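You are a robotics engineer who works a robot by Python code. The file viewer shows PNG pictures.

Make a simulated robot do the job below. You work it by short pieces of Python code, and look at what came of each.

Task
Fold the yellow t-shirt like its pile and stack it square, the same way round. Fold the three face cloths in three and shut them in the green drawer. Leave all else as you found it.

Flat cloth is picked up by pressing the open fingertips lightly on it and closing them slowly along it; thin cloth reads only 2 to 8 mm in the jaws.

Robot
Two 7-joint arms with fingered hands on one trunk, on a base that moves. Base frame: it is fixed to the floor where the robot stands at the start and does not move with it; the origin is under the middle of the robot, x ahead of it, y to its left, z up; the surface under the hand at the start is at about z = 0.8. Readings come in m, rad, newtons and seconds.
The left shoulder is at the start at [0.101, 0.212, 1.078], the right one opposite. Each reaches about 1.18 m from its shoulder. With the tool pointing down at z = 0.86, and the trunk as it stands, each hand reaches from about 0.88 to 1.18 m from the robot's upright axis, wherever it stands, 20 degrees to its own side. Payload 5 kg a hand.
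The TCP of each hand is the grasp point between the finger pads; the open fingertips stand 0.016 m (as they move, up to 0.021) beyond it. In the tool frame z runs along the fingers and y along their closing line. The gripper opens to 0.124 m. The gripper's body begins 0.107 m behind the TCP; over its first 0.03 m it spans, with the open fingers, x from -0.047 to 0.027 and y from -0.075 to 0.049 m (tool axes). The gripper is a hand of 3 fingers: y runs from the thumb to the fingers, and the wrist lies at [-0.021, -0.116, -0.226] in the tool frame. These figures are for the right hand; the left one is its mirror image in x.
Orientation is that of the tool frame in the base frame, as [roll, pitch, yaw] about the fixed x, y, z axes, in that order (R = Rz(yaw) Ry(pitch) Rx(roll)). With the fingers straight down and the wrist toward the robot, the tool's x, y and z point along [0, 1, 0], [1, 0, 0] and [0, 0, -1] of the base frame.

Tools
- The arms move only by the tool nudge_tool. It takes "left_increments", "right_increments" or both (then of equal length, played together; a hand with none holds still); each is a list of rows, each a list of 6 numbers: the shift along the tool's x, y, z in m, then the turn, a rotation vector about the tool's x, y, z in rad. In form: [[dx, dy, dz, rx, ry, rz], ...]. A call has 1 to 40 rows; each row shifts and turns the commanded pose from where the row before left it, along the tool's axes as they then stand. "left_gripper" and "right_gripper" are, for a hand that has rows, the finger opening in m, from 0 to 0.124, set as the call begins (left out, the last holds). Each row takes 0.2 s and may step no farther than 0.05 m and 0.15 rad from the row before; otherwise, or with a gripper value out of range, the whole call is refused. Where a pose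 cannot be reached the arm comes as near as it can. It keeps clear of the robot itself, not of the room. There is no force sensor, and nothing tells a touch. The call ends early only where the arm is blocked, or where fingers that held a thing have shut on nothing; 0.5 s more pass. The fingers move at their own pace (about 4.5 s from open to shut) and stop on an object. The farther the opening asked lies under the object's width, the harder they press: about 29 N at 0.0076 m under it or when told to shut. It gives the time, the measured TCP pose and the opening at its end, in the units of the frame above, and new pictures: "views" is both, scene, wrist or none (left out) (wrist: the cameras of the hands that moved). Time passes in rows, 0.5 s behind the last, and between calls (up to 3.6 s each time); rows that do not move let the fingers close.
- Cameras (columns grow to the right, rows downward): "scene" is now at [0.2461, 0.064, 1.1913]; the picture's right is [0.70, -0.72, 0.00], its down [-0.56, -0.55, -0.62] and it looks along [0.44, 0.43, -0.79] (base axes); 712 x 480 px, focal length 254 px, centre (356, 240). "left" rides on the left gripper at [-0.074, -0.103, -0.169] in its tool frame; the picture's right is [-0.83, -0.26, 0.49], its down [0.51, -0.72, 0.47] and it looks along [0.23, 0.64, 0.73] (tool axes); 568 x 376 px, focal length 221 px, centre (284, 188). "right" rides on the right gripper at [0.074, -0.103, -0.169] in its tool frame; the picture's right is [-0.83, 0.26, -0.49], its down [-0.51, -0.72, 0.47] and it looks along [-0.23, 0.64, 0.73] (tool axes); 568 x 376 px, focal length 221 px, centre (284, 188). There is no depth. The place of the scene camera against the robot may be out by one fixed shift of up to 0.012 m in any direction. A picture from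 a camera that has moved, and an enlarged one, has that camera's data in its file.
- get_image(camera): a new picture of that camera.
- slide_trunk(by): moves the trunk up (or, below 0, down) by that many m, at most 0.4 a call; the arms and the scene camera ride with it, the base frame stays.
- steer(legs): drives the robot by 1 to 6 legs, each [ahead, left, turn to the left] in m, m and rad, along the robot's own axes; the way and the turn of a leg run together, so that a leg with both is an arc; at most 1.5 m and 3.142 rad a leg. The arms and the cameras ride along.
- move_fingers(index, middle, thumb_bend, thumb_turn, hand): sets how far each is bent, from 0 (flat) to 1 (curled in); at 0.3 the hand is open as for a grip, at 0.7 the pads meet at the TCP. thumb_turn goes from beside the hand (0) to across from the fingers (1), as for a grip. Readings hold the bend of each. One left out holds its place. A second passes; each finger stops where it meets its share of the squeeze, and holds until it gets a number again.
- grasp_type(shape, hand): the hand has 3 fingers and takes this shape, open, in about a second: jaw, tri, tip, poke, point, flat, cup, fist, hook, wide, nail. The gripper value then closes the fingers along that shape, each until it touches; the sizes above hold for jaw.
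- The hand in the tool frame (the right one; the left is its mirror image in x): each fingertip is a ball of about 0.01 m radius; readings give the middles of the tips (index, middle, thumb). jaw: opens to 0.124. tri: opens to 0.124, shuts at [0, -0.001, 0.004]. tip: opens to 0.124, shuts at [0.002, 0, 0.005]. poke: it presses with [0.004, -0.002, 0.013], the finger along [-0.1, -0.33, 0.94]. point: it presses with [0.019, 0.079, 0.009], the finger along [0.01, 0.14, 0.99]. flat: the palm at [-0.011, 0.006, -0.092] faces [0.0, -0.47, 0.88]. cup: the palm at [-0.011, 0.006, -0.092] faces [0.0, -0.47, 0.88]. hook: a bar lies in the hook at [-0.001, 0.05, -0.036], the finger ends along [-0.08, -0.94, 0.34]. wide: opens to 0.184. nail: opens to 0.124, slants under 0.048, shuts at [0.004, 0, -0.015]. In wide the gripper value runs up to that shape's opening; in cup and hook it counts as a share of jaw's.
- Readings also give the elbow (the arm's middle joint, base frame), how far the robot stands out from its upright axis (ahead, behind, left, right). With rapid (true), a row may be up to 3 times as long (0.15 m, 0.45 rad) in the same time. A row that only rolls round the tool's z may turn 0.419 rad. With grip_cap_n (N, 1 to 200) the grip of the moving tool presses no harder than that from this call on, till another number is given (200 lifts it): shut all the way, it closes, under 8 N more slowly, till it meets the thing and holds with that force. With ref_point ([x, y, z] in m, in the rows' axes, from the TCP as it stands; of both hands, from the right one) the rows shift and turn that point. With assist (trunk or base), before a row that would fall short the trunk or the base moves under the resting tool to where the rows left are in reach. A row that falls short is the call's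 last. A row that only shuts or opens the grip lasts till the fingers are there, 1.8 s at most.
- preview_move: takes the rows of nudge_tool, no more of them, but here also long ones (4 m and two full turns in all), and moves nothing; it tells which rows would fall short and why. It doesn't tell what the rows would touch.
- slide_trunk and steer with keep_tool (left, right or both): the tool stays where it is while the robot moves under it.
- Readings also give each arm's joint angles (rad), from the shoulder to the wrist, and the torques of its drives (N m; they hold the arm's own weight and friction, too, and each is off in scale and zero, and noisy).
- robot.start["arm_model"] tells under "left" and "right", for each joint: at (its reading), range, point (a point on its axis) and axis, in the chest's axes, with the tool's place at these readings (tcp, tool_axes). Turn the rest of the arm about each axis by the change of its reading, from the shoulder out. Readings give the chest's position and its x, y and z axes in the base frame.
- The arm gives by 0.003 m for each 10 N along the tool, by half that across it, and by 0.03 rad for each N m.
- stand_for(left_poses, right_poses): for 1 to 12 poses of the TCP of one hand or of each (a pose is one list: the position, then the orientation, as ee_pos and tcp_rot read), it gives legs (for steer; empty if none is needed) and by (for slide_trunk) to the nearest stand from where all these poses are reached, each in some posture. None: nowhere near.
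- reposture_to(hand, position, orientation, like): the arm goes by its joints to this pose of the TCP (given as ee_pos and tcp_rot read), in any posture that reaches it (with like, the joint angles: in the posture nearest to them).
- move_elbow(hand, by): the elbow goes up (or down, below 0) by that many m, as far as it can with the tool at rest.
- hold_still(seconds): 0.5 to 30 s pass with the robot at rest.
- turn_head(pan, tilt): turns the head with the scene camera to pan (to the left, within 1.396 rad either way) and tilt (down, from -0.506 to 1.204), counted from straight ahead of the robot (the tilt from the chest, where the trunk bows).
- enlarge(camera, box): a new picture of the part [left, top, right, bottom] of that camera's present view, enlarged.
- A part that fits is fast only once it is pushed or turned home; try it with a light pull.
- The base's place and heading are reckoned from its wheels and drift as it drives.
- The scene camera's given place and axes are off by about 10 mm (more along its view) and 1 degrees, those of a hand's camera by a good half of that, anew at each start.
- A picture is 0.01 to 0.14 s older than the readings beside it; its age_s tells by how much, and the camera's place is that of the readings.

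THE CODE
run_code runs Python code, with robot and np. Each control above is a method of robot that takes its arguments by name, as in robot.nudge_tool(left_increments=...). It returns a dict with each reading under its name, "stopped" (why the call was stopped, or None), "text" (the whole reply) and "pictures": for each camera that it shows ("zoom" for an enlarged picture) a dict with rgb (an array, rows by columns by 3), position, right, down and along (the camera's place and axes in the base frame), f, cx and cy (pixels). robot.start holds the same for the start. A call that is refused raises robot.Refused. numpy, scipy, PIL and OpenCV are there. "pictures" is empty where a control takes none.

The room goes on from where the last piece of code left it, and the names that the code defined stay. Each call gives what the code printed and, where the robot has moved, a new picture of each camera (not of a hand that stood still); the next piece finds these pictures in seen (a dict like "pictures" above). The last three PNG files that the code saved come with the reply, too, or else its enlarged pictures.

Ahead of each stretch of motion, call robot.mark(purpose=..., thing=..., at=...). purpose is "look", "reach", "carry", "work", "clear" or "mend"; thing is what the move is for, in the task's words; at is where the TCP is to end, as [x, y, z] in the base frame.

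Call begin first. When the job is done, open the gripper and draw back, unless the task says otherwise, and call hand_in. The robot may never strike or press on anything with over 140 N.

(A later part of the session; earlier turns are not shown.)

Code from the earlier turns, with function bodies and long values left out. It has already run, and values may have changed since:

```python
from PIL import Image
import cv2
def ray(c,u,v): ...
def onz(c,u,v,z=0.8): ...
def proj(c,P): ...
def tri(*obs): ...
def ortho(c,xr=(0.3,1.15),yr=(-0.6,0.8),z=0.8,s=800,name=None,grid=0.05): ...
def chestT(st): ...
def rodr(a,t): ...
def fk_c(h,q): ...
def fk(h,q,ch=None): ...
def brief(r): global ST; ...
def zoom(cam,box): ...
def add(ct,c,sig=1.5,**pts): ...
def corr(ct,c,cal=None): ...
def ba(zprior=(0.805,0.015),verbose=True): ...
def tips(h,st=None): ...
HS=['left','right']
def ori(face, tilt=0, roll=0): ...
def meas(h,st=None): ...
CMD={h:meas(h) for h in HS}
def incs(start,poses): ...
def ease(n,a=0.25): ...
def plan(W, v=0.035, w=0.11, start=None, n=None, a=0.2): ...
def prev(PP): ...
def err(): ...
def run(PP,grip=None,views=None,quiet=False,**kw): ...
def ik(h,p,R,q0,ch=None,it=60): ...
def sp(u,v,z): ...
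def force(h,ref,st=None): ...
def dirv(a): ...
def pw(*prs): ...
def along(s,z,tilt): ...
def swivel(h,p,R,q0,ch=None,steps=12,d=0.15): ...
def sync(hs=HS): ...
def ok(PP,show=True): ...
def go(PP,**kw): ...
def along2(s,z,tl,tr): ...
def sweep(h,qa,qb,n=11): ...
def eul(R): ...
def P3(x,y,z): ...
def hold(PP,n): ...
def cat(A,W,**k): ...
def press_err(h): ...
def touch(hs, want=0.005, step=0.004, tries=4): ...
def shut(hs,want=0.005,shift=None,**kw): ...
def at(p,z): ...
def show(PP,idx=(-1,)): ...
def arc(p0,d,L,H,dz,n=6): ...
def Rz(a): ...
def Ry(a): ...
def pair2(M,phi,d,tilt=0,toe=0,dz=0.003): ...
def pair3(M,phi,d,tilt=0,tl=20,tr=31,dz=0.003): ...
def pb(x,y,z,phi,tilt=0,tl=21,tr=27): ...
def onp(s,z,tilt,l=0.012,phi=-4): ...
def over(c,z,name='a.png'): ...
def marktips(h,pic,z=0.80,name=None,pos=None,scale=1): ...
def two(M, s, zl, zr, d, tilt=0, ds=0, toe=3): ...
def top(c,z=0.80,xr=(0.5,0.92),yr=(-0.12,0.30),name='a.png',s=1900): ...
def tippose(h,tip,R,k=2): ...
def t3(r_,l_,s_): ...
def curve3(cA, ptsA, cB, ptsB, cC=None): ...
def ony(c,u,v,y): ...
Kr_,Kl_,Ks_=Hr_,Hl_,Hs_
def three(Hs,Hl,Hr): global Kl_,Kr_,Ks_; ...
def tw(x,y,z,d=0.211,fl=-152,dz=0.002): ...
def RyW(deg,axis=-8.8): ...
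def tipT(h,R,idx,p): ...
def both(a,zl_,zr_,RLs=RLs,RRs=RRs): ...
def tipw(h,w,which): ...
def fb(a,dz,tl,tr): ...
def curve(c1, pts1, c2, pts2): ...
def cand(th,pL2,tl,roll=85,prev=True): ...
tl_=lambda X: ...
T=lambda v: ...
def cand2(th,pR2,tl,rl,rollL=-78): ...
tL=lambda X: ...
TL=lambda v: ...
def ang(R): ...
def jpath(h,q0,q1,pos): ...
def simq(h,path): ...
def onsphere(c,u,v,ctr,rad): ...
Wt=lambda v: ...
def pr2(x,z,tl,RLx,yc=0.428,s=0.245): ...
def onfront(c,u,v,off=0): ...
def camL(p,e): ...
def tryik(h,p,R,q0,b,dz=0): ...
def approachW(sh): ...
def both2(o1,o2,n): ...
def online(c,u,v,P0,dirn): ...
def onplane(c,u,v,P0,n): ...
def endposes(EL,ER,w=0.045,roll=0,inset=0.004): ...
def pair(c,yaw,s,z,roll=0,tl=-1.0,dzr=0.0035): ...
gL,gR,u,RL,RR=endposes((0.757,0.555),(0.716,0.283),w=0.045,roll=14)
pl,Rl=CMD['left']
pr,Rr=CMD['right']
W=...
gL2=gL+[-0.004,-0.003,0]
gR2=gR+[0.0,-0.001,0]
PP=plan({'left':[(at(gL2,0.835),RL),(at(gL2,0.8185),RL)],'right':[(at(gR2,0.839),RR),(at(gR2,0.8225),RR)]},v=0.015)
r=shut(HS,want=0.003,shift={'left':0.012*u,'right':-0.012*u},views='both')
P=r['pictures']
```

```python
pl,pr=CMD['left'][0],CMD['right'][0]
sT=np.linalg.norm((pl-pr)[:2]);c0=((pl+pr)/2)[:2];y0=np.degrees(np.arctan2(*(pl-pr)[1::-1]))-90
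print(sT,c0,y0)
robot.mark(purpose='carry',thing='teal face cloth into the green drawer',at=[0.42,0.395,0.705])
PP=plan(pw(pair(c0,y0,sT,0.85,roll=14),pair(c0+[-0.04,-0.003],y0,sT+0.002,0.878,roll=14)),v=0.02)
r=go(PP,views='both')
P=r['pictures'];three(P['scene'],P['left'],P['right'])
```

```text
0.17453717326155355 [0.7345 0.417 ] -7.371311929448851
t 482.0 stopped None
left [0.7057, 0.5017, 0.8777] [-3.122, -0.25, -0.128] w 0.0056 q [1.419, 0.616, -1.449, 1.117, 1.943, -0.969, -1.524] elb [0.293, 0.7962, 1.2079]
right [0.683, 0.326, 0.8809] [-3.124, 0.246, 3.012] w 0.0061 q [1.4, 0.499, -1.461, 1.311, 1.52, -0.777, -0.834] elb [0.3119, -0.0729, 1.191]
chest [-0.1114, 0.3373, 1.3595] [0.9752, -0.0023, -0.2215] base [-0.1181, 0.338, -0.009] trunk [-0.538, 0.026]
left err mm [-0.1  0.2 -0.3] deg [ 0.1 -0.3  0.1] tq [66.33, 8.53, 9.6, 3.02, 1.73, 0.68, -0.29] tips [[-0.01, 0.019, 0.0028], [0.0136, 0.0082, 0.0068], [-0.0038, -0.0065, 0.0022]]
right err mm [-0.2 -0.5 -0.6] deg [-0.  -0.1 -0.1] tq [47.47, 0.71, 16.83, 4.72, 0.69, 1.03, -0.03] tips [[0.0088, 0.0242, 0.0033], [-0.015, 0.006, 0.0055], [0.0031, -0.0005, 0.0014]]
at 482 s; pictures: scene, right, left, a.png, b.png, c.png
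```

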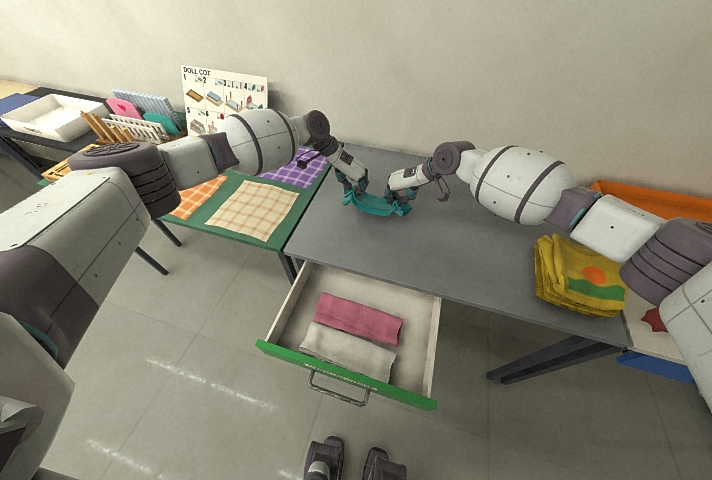

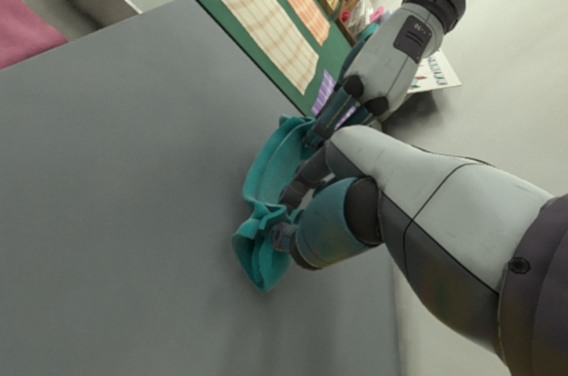

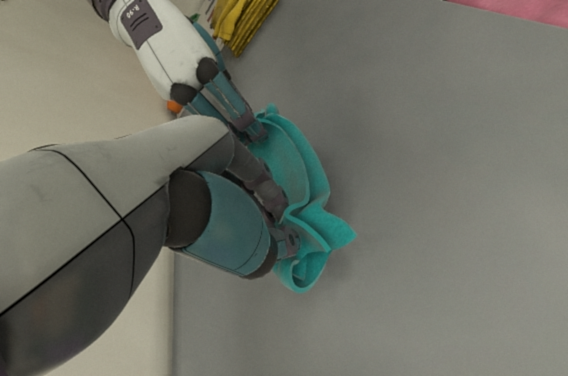

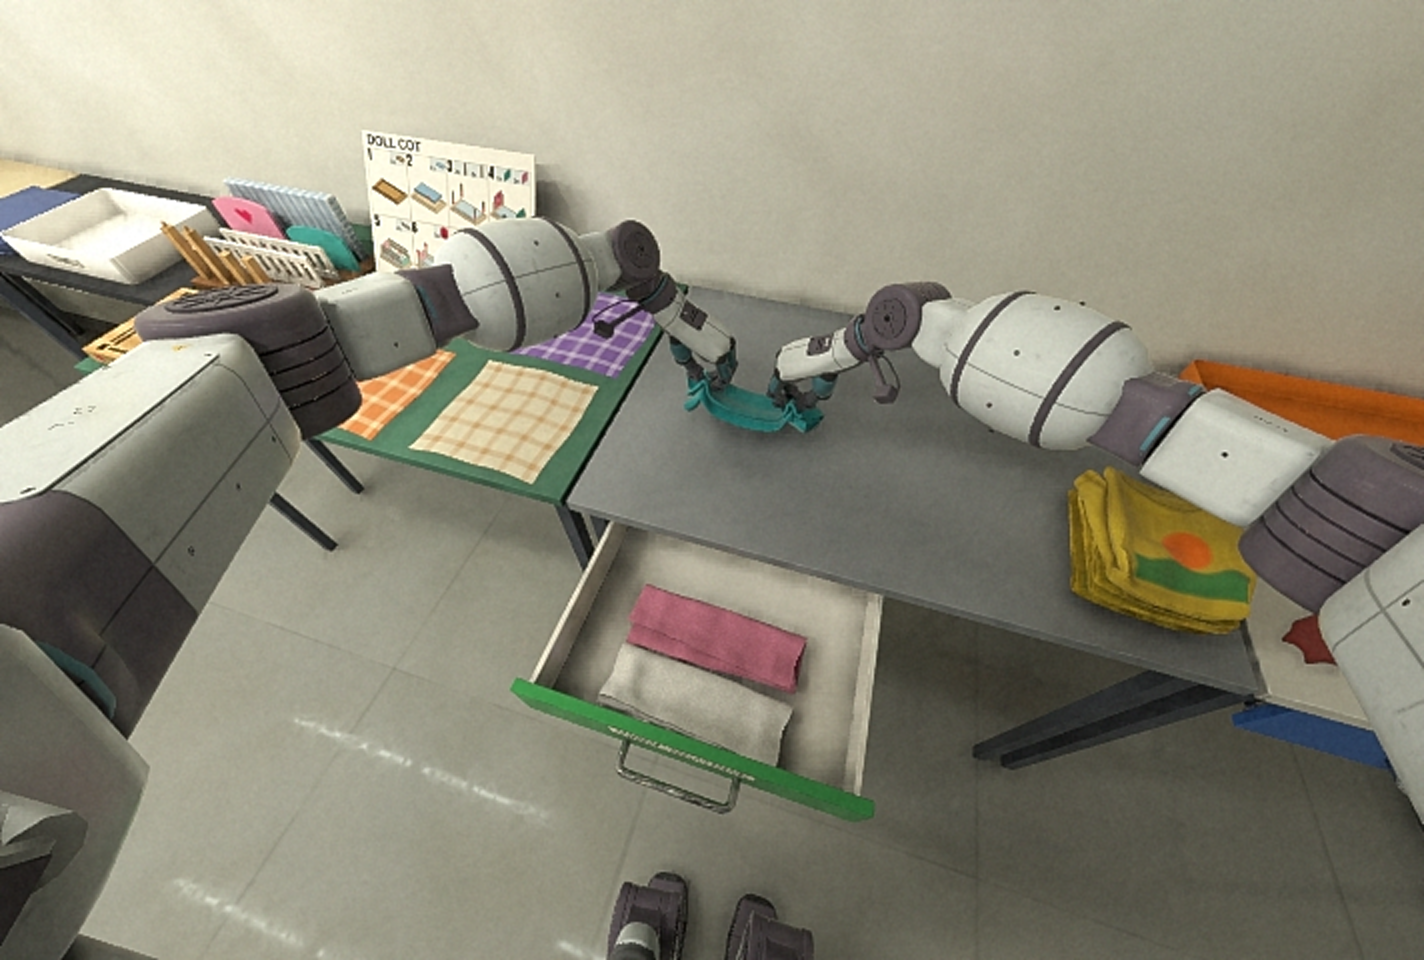

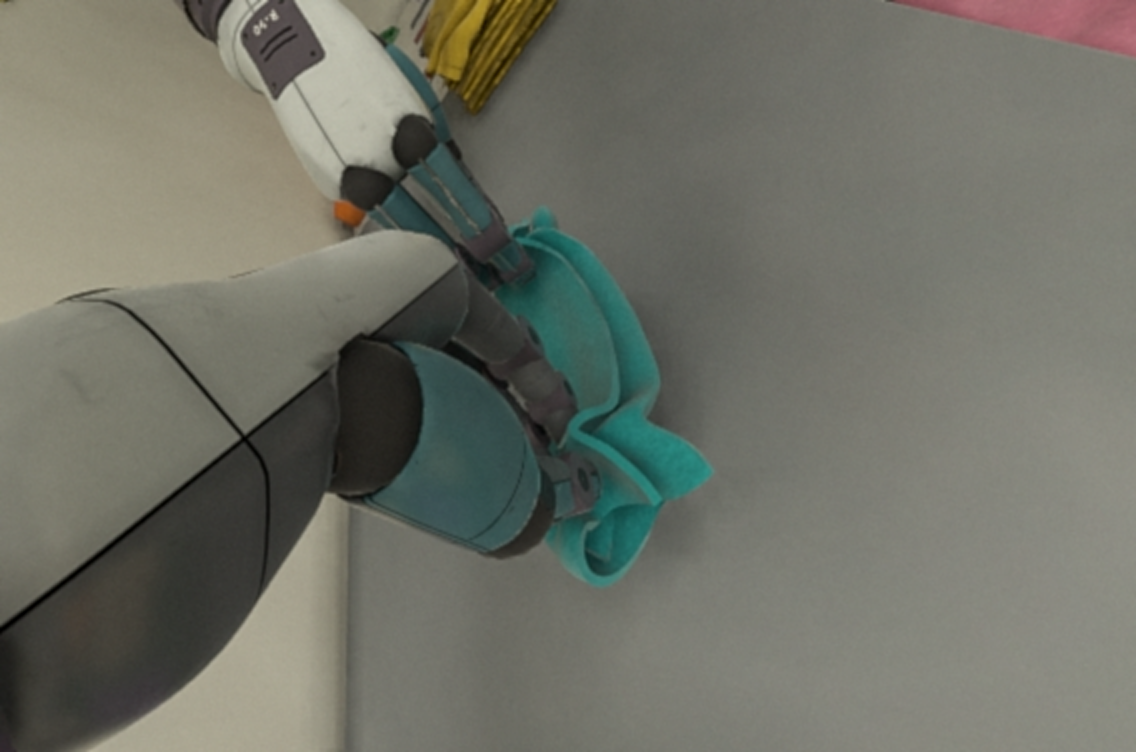

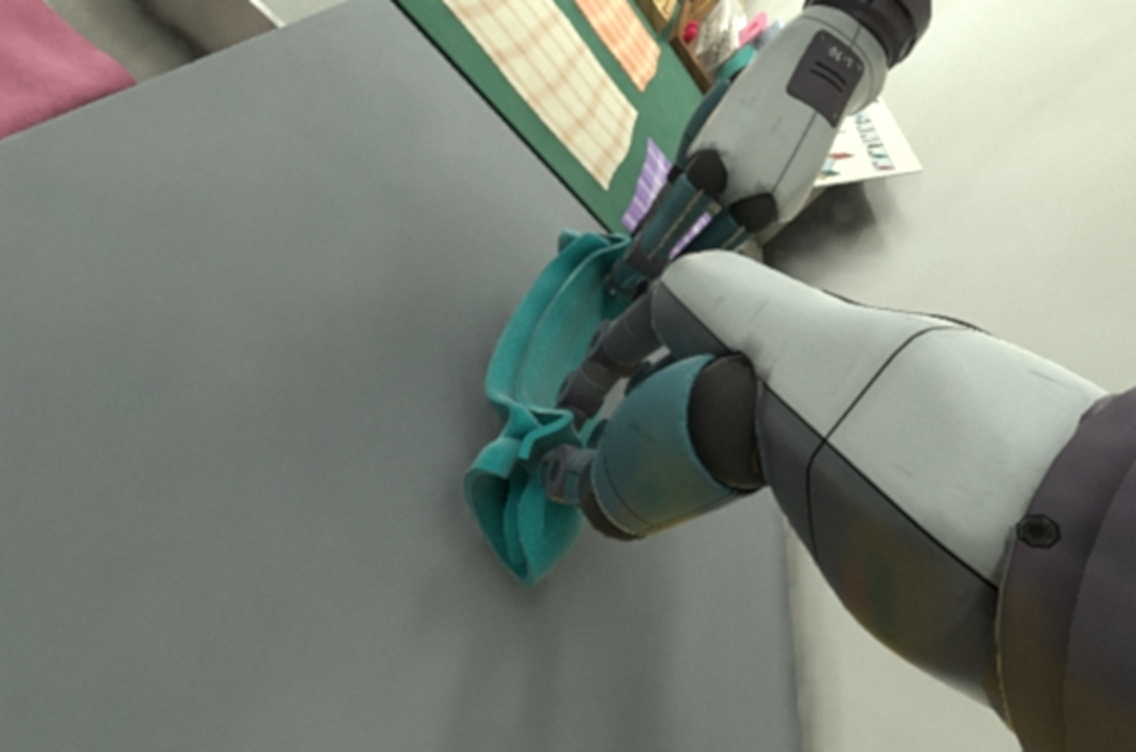

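```python
za=zoom('scene',[325,170,425,237]);zb=zoom('left',[220,90,400,310]);zc=zoom('right',[190,100,370,310])
print('near L corner',t3((560,240),(713,470),(686,406)))
print('near R corner',t3((467,482),(541,209),(803,431)))
print('far R',t3((529,585),None,(822,415)))
```

```text
near L corner (array([0.6668, 0.5251, 0.8367]), [0.0066, 0.0067, 0.0094])
near R corner (array([0.6419, 0.312 , 0.8586]), [0.0054, 0.0035, 0.0073])
far R (array([0.7249, 0.2842, 0.8139]), [0.0023, 0.0023])
at 482 s; pictures: 722_zoom.png, 723_zoom.png, 724_zoom.png
```

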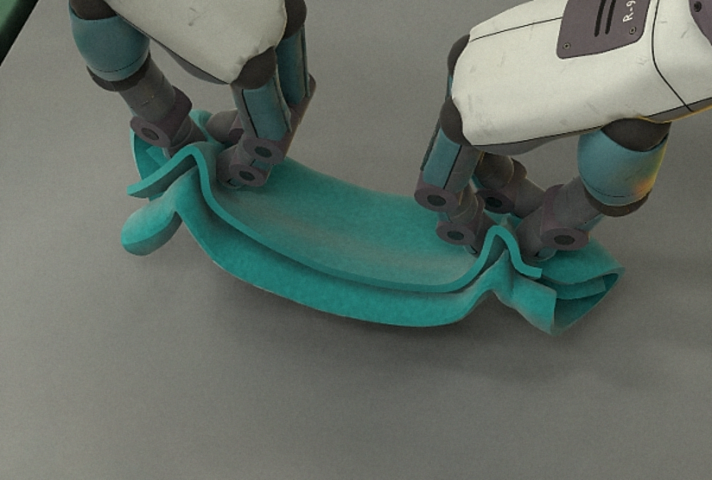

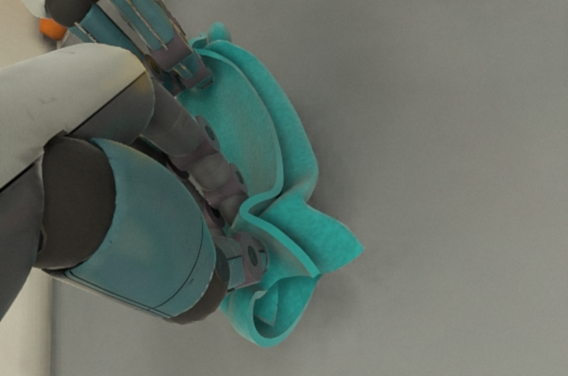

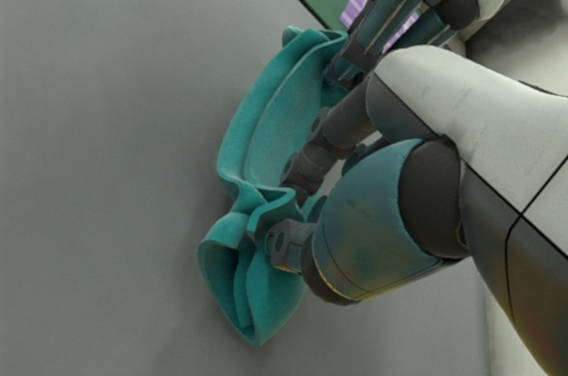

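```python
sT2=sT+0.012
yT=-5.5
A=plan(pw(pair((0.44,0.402),-6,sT2,0.888,roll=20),pair((0.362,0.399),yT,sT2,0.855,roll=26),pair((0.358,0.399),yT,sT2,0.785,roll=30)),v=0.032)
B=cat(A,pw(pair((0.388,0.396),yT,sT2,0.752,roll=35),pair((0.415,0.394),yT,sT2,0.72,roll=35),pair((0.418,0.394),yT,sT2,0.70,roll=35),pair((0.418,0.394),yT,sT2+0.04,0.70,roll=35)))
print(ok(B));show(B,(len(A['left'])-1,-1))
```

```text
['every row is in reach']
True
left 16 [ 1.06  1.11 -1.62  2.09  0.75 -0.37 -0.59] 0.0001 elb [0.09 0.96 1.19] wr [0.28 0.61 0.99]
left 21 [ 1.04  0.99 -1.67  1.81  0.7  -0.17 -0.63] 0.0 elb [0.12 0.93 1.15] wr [0.33 0.63 0.9 ]
right 16 [ 0.96  0.85 -1.55  2.16  0.23 -0.73  0.01] 0.0001 elb [ 0.14 -0.21  1.1 ] wr [0.24 0.2  1.  ]
right 21 [ 0.88  0.81 -1.53  1.91  0.08 -0.53  0.02] 0.0 elb [ 0.13 -0.2   1.07] wr [0.28 0.18 0.9 ]
at 482 s; pictures: scene
```

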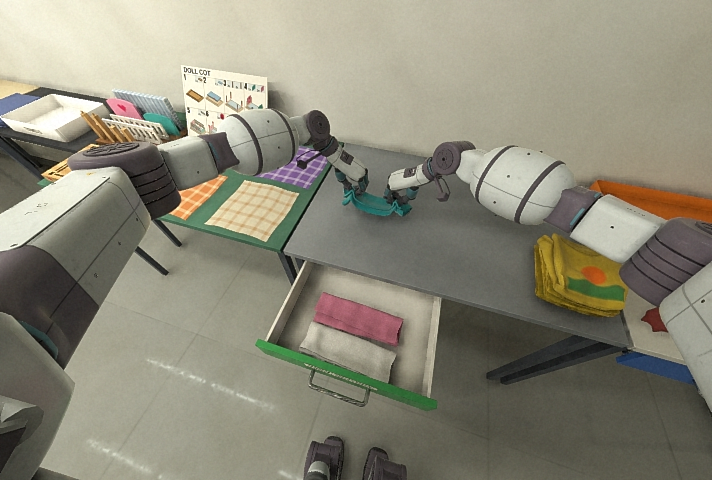

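```python
r=go(A,views='both')
P=r['pictures'];three(P['scene'],P['left'],P['right'])
```

```text
t 486.1 stopped None
left [0.3664, 0.4917, 0.7837] [-3.123, -0.522, -0.098] w 0.0054 q [1.038, 1.105, -1.59, 2.087, 0.77, -0.377, -0.613] elb [0.088, 0.9602, 1.1861]
right [0.348, 0.3061, 0.7868] [-3.128, 0.524, 3.045] w 0.0056 q [0.944, 0.855, -1.538, 2.157, 0.229, -0.73, 0.0] elb [0.1319, -0.2118, 1.1]
chest [-0.112, 0.3374, 1.3597] [0.9754, -0.0023, -0.2203] base [-0.1181, 0.338, -0.009] trunk [-0.538, 0.026]
left err mm [-0.5 -0.1 -1.3] deg [ 0.1  0.1 -0.1] tq [32.39, 24.8, 6.99, 10.24, 0.16, 1.3, -0.34] tips [[-0.01, 0.019, 0.0028], [0.0136, 0.0082, 0.0068], [-0.0038, -0.0065, 0.0022]]
right err mm [-1.1 -0.1 -1.7] deg [ 0.2 -0.   0.1] tq [24.33, 10.54, 12.54, 11.35, -0.55, 0.56, -0.1] tips [[0.0088, 0.0242, 0.0033], [-0.0151, 0.005, 0.0047], [0.0031, -0.0005, 0.0014]]
at 486 s; pictures: scene, right, left, a.png, b.png, c.png
```

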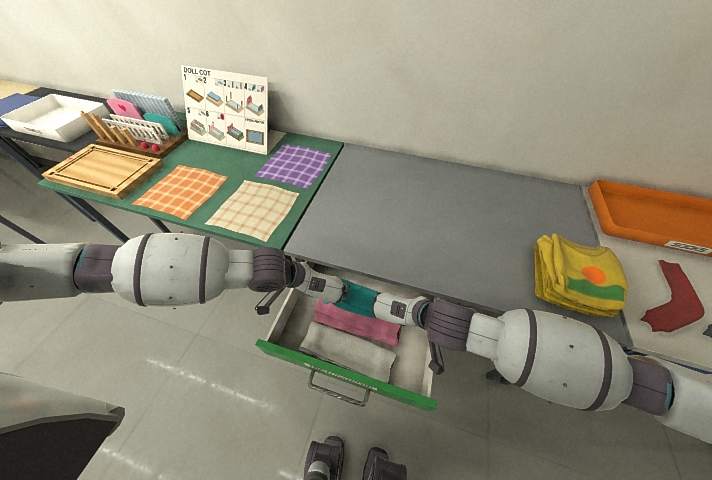

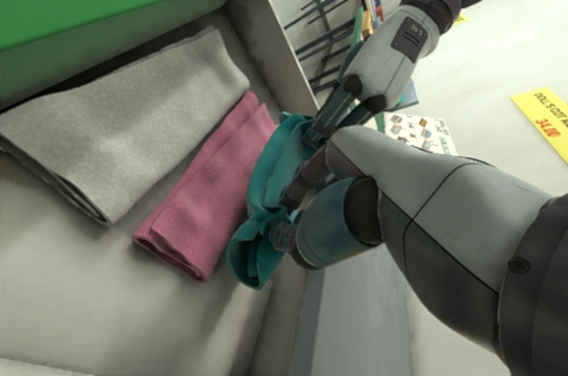

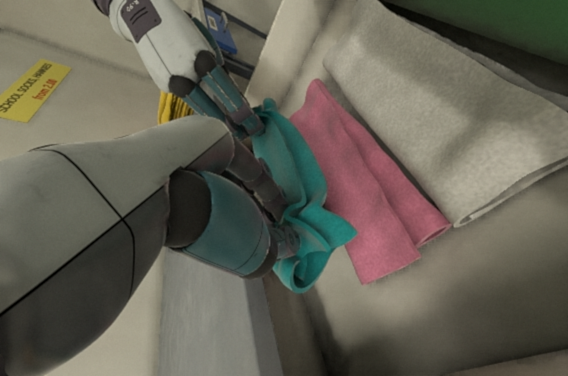

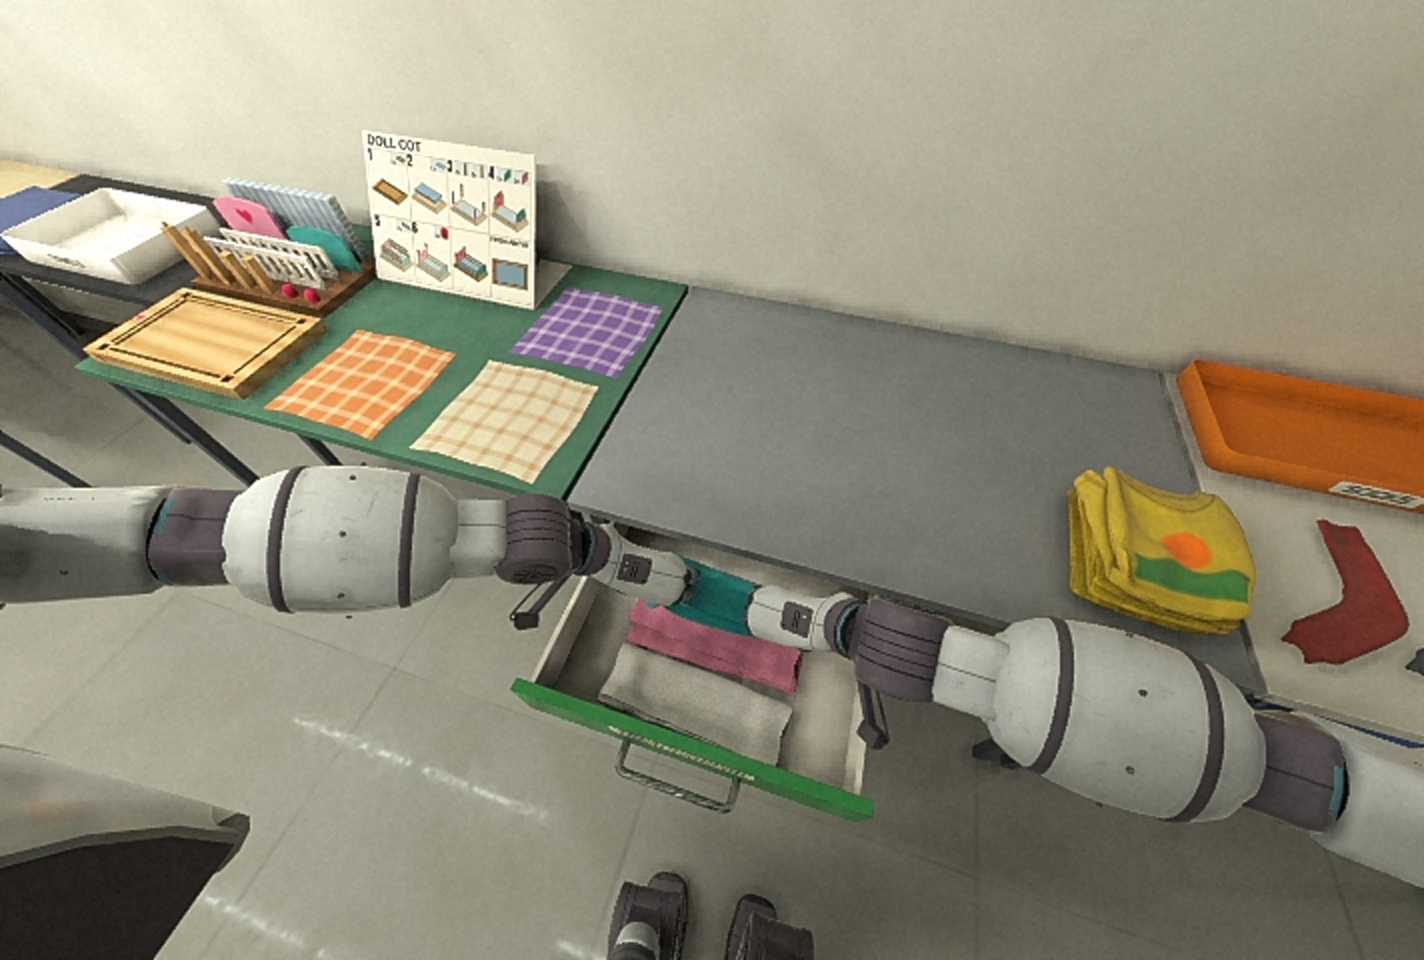

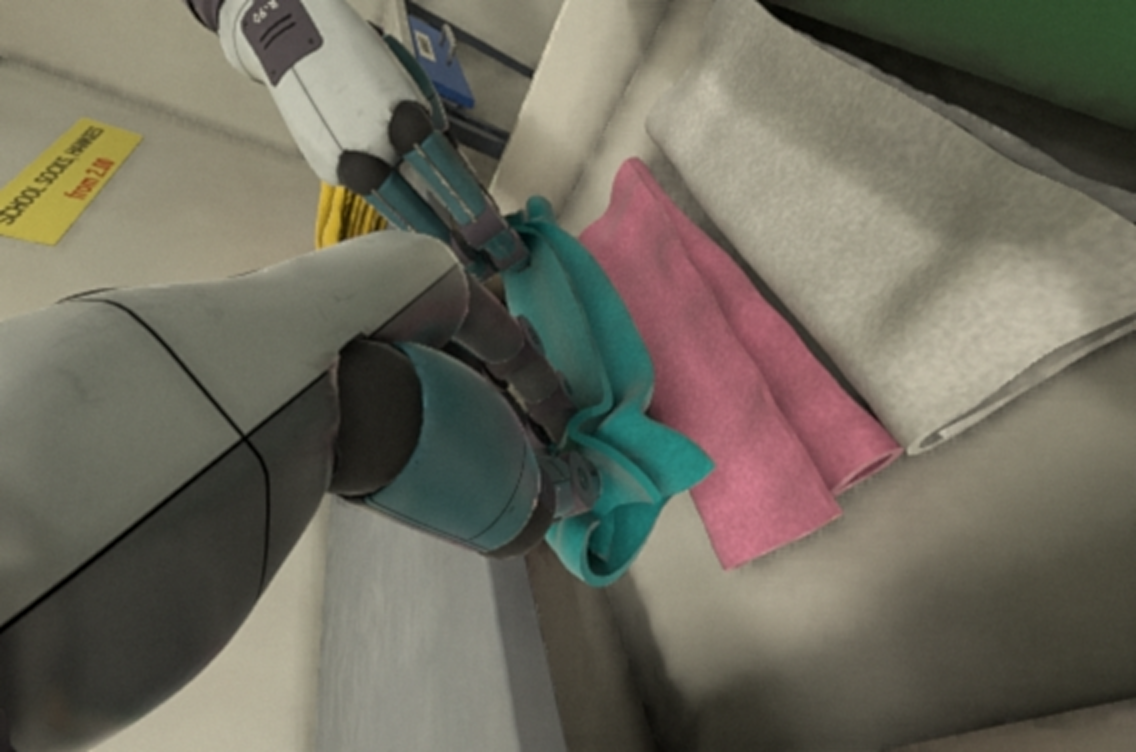

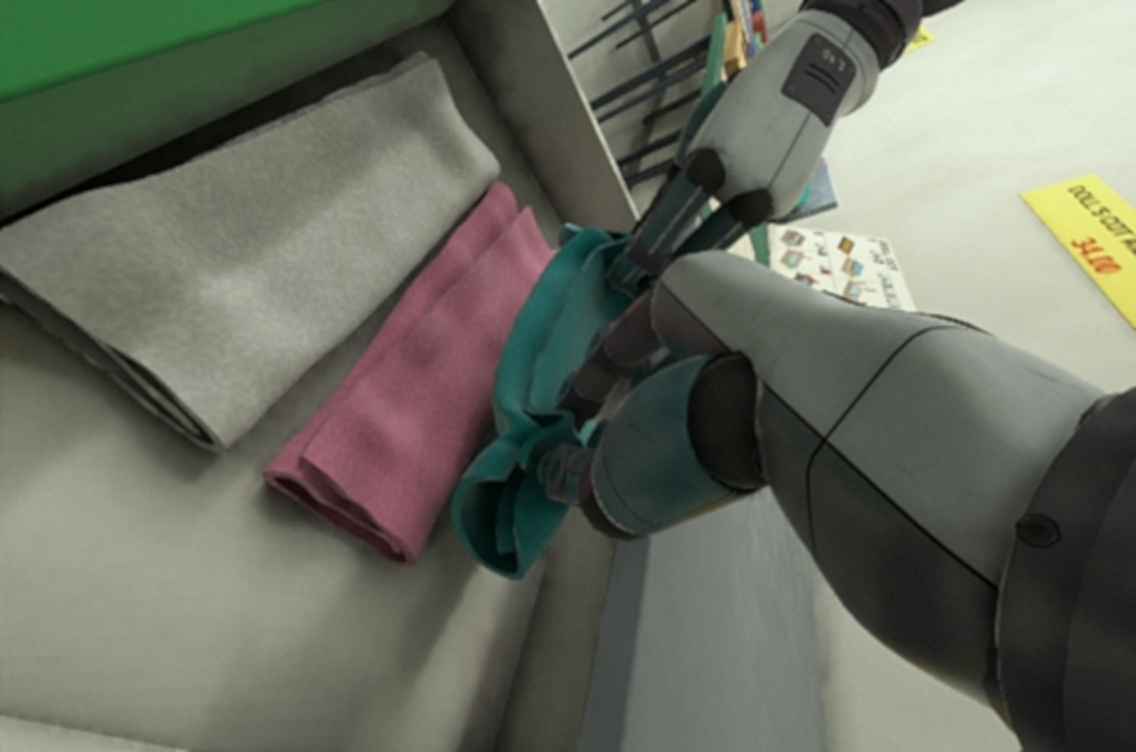

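```python
zs=zoom('scene',[270,235,470,330]);Zs=corr('scene',zs)
def plane(K,a,b):
    p,d1=ray(K,*a);_,d2=ray(K,*b);n=np.cross(d1,d2);return n/np.linalg.norm(n),p
def cut(P1,P2,y):
    A=np.array([P1[0],P2[0],[0,1,0]]);b=[P1[0]@P1[1],P2[0]@P2[1],y];return np.linalg.solve(A,b).round(4)
h2=lambda *p:[(x/2,y/2) for x,y in p]
Ltop=plane(Kl_,*h2((489,565),(518,748)));Llow=plane(Kl_,*h2((527,570),(564,748)))
Rtop=plane(Kr_,*h2((647,548),(624,748)));Rlow=plane(Kr_,*h2((614,548),(578,748)))
Image.fromarray(zs['rgb']).save('z.png');print(Kl_['position'],Kr_['position'])
```

```text
[0.23520245 0.59489419 0.89011808] [0.18564724 0.22333995 0.90309051]
at 486 s; pictures: z.png
```

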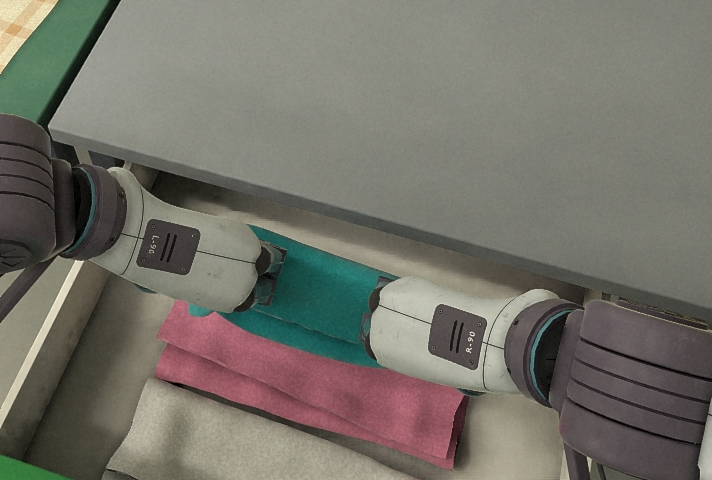

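```python
Stop=plane(Zs,(50,126),(710,309));Slow=plane(Zs,(52,140),(710,322))
print('top L',cut(Stop,Ltop,0.5),'low L',cut(Slow,Llow,0.5))
print('top R',cut(Stop,Rtop,0.3),'low R',cut(Slow,Rlow,0.3))
# how well the scene camera agrees with the hands
for h in HS:
    p,R=meas(h);print(h,proj(Zs,tips(h)).round(0))
print('teal far edge',onz(Zs,250,226,0.75).round(3),onz(Zs,390,275,0.75).round(3),'near',onz(Zs,260,337,0.745).round(3),onz(Zs,350,362,0.745).round(3))
```

```text
top L [0.4451 0.5    0.7876] low L [0.4427 0.5    0.7674]
top R [0.4179 0.3    0.7979] low R [0.4157 0.3    0.7793]
left [[244. 276.]
 [240. 246.]
 [218. 261.]]
right [[407. 320.]
 [437. 298.]
 [438. 322.]]
teal far edge [0.419 0.484 0.75 ] [0.396 0.35  0.75 ] near [0.319 0.451 0.745] [0.313 0.372 0.745]
at 486 s; pictures: none, as the robot has not moved
```

```python
B=plan(pw(pair((0.386,0.396),yT,sT2,0.755,roll=34),pair((0.413,0.394),yT,sT2,0.728,roll=35)),v=0.015)
r=go(B,views='both')
P=r['pictures'];three(P['scene'],P['left'],P['right'])
```

```text
t 488.0 stopped None
left [0.4215, 0.4868, 0.727] [-3.122, -0.605, -0.102] w 0.0054 q [1.005, 0.997, -1.59, 1.888, 0.707, -0.258, -0.644] elb [0.1131, 0.9309, 1.1492]
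right [0.4032, 0.3012, 0.7308] [-3.122, 0.609, 3.046] w 0.0056 q [0.906, 0.794, -1.524, 1.965, 0.113, -0.602, 0.002] elb [0.135, -0.1908, 1.076]
chest [-0.1122, 0.3372, 1.3594] [0.9753, -0.0023, -0.221] base [-0.1182, 0.338, -0.009] trunk [-0.538, 0.026]
left err mm [-0.4 -0.  -1. ] deg [ 0.1  0.3 -0.3] tq [36.35, 24.29, 7.35, 9.42, 0.03, 1.42, -0.29] tips [[-0.01, 0.019, 0.0028], [0.0136, 0.0082, 0.0068], [-0.0038, -0.0065, 0.0022]]
right err mm [-0.9  0.  -0.7] deg [-0.1  0.1 -0. ] tq [24.87, 10.75, 13.58, 12.58, -0.43, 0.5, 0.2] tips [[0.0088, 0.0242, 0.0033], [-0.0151, 0.005, 0.0047], [0.0036, -0.0001, 0.0]]
at 488 s; pictures: scene, right, left, a.png, b.png, c.png
```

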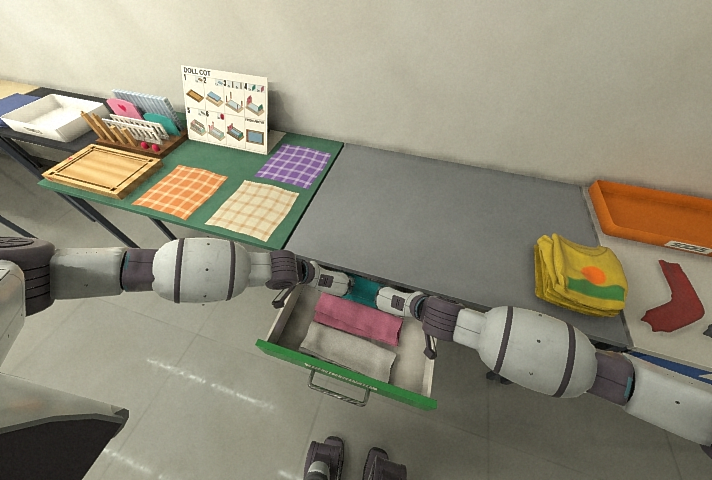

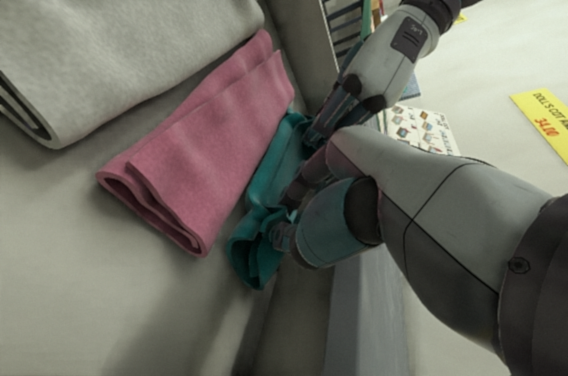

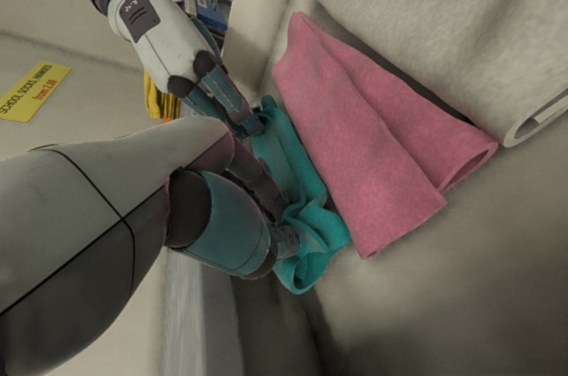

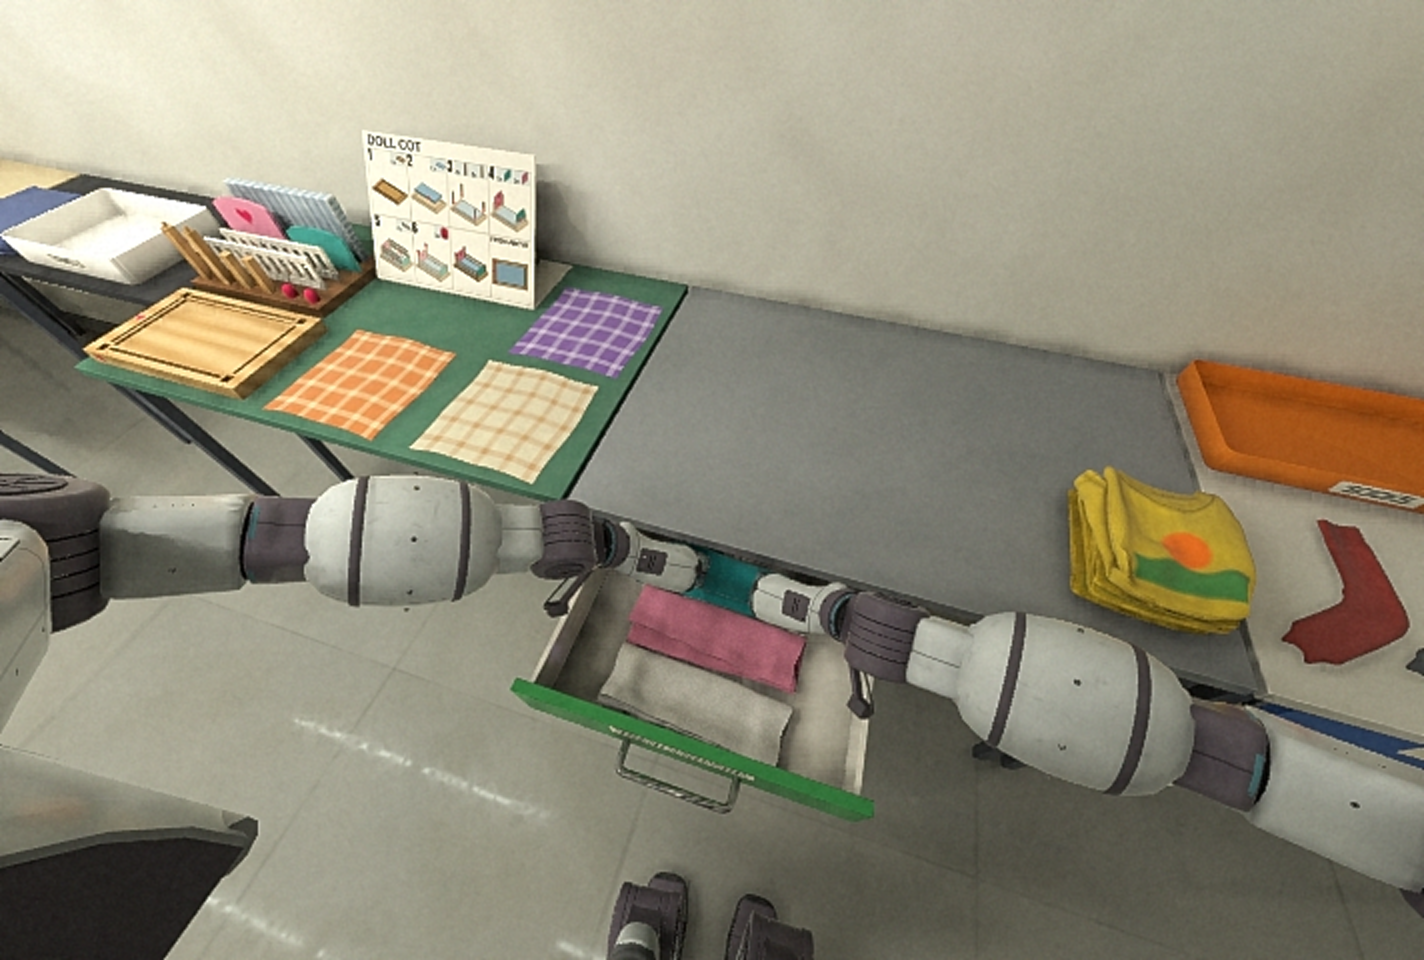

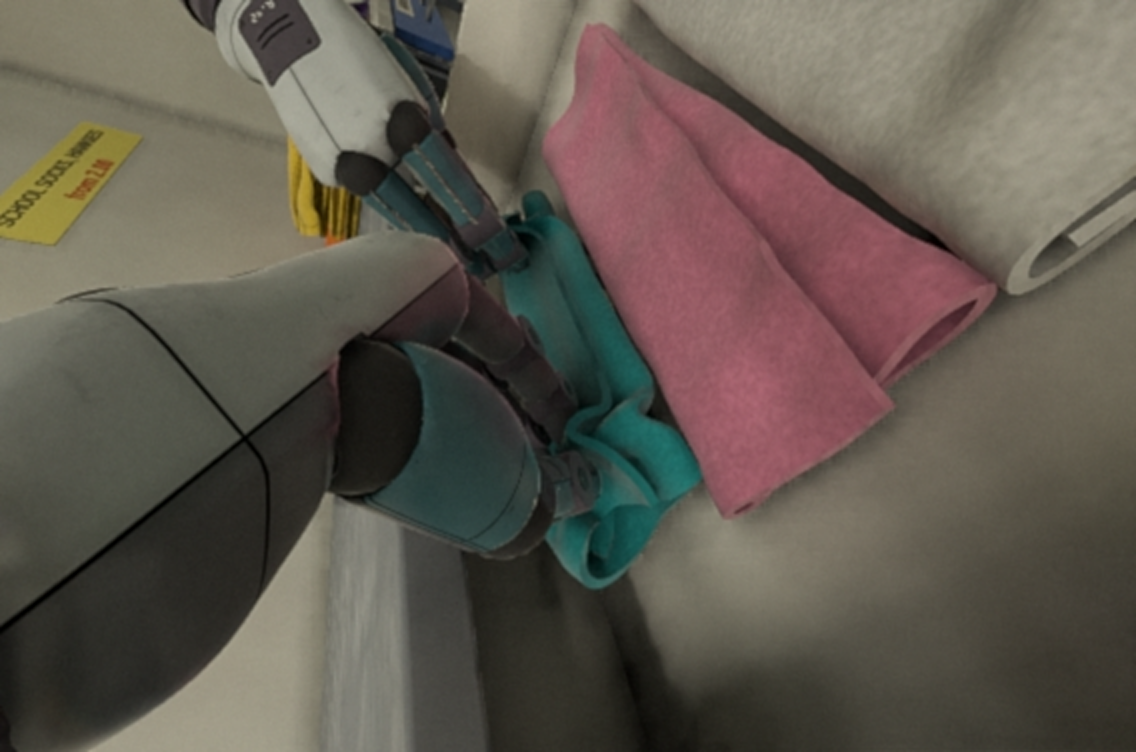

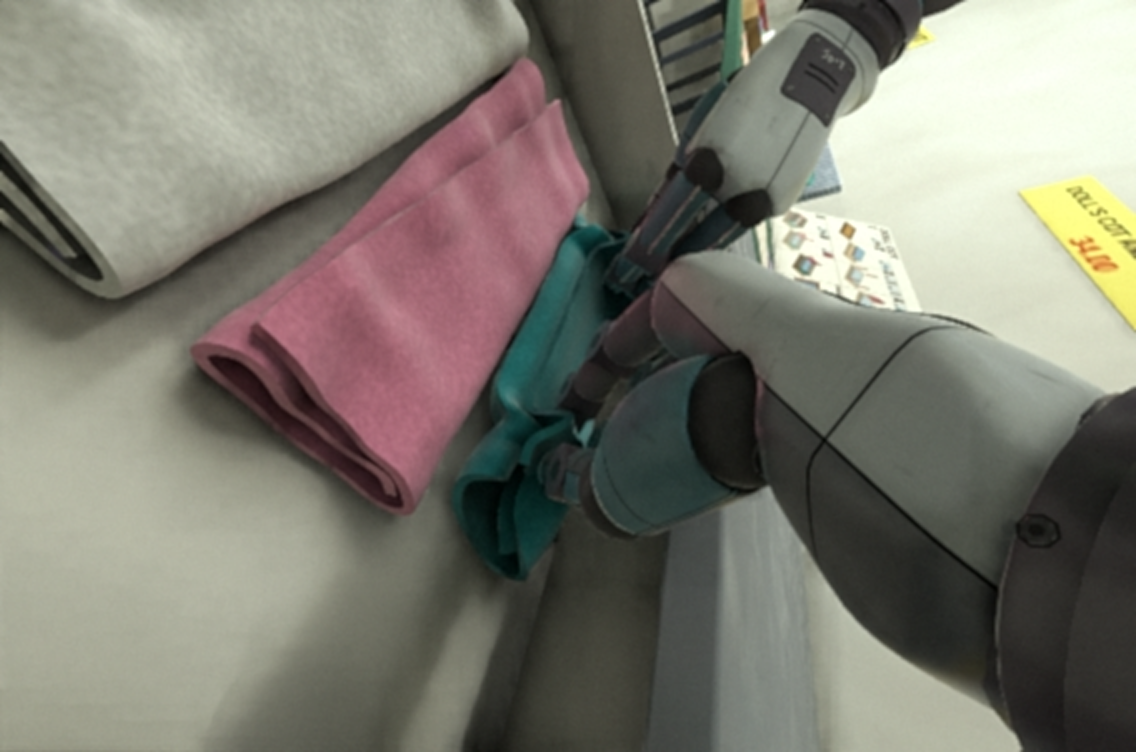

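```python
cT=(0.418,0.394)
r=go(plan(pw(pair(cT,yT,sT2,0.704,roll=35,dzr=0.002)),v=0.012),quiet=True);err()
touch(HS,step=0.003,tries=2)
P={c:robot.get_image(camera=c)['pictures'][c] for c in ['scene','left','right']}
three(P['scene'],P['left'],P['right'])
```

```text
left err mm [-0.8 -0.5  1.5] deg [-0.   0.2 -0.3] tq [34.4, 22.87, 4.79, 6.59, 0.41, 0.84, -0.3] tips [[-0.0078, 0.0196, 0.0032], [0.0136, 0.0082, 0.0068], [-0.0038, -0.0065, 0.0022]]
right err mm [-1.   1.2  2.3] deg [ 0.1 -0.1 -0. ] tq [22.76, 8.78, 9.29, 8.53, -0.02, 0.25, 0.37] tips [[0.0079, 0.0237, 0.0042], [-0.0152, 0.0049, 0.0051], [0.0036, -0.0001, 0.0]]
{'left': (np.float64(0.003), np.float64(0.704)), 'right': (np.float64(0.0039), np.float64(0.7069))}
at 490 s; pictures: scene, right, left, a.png, b.png, c.png
```

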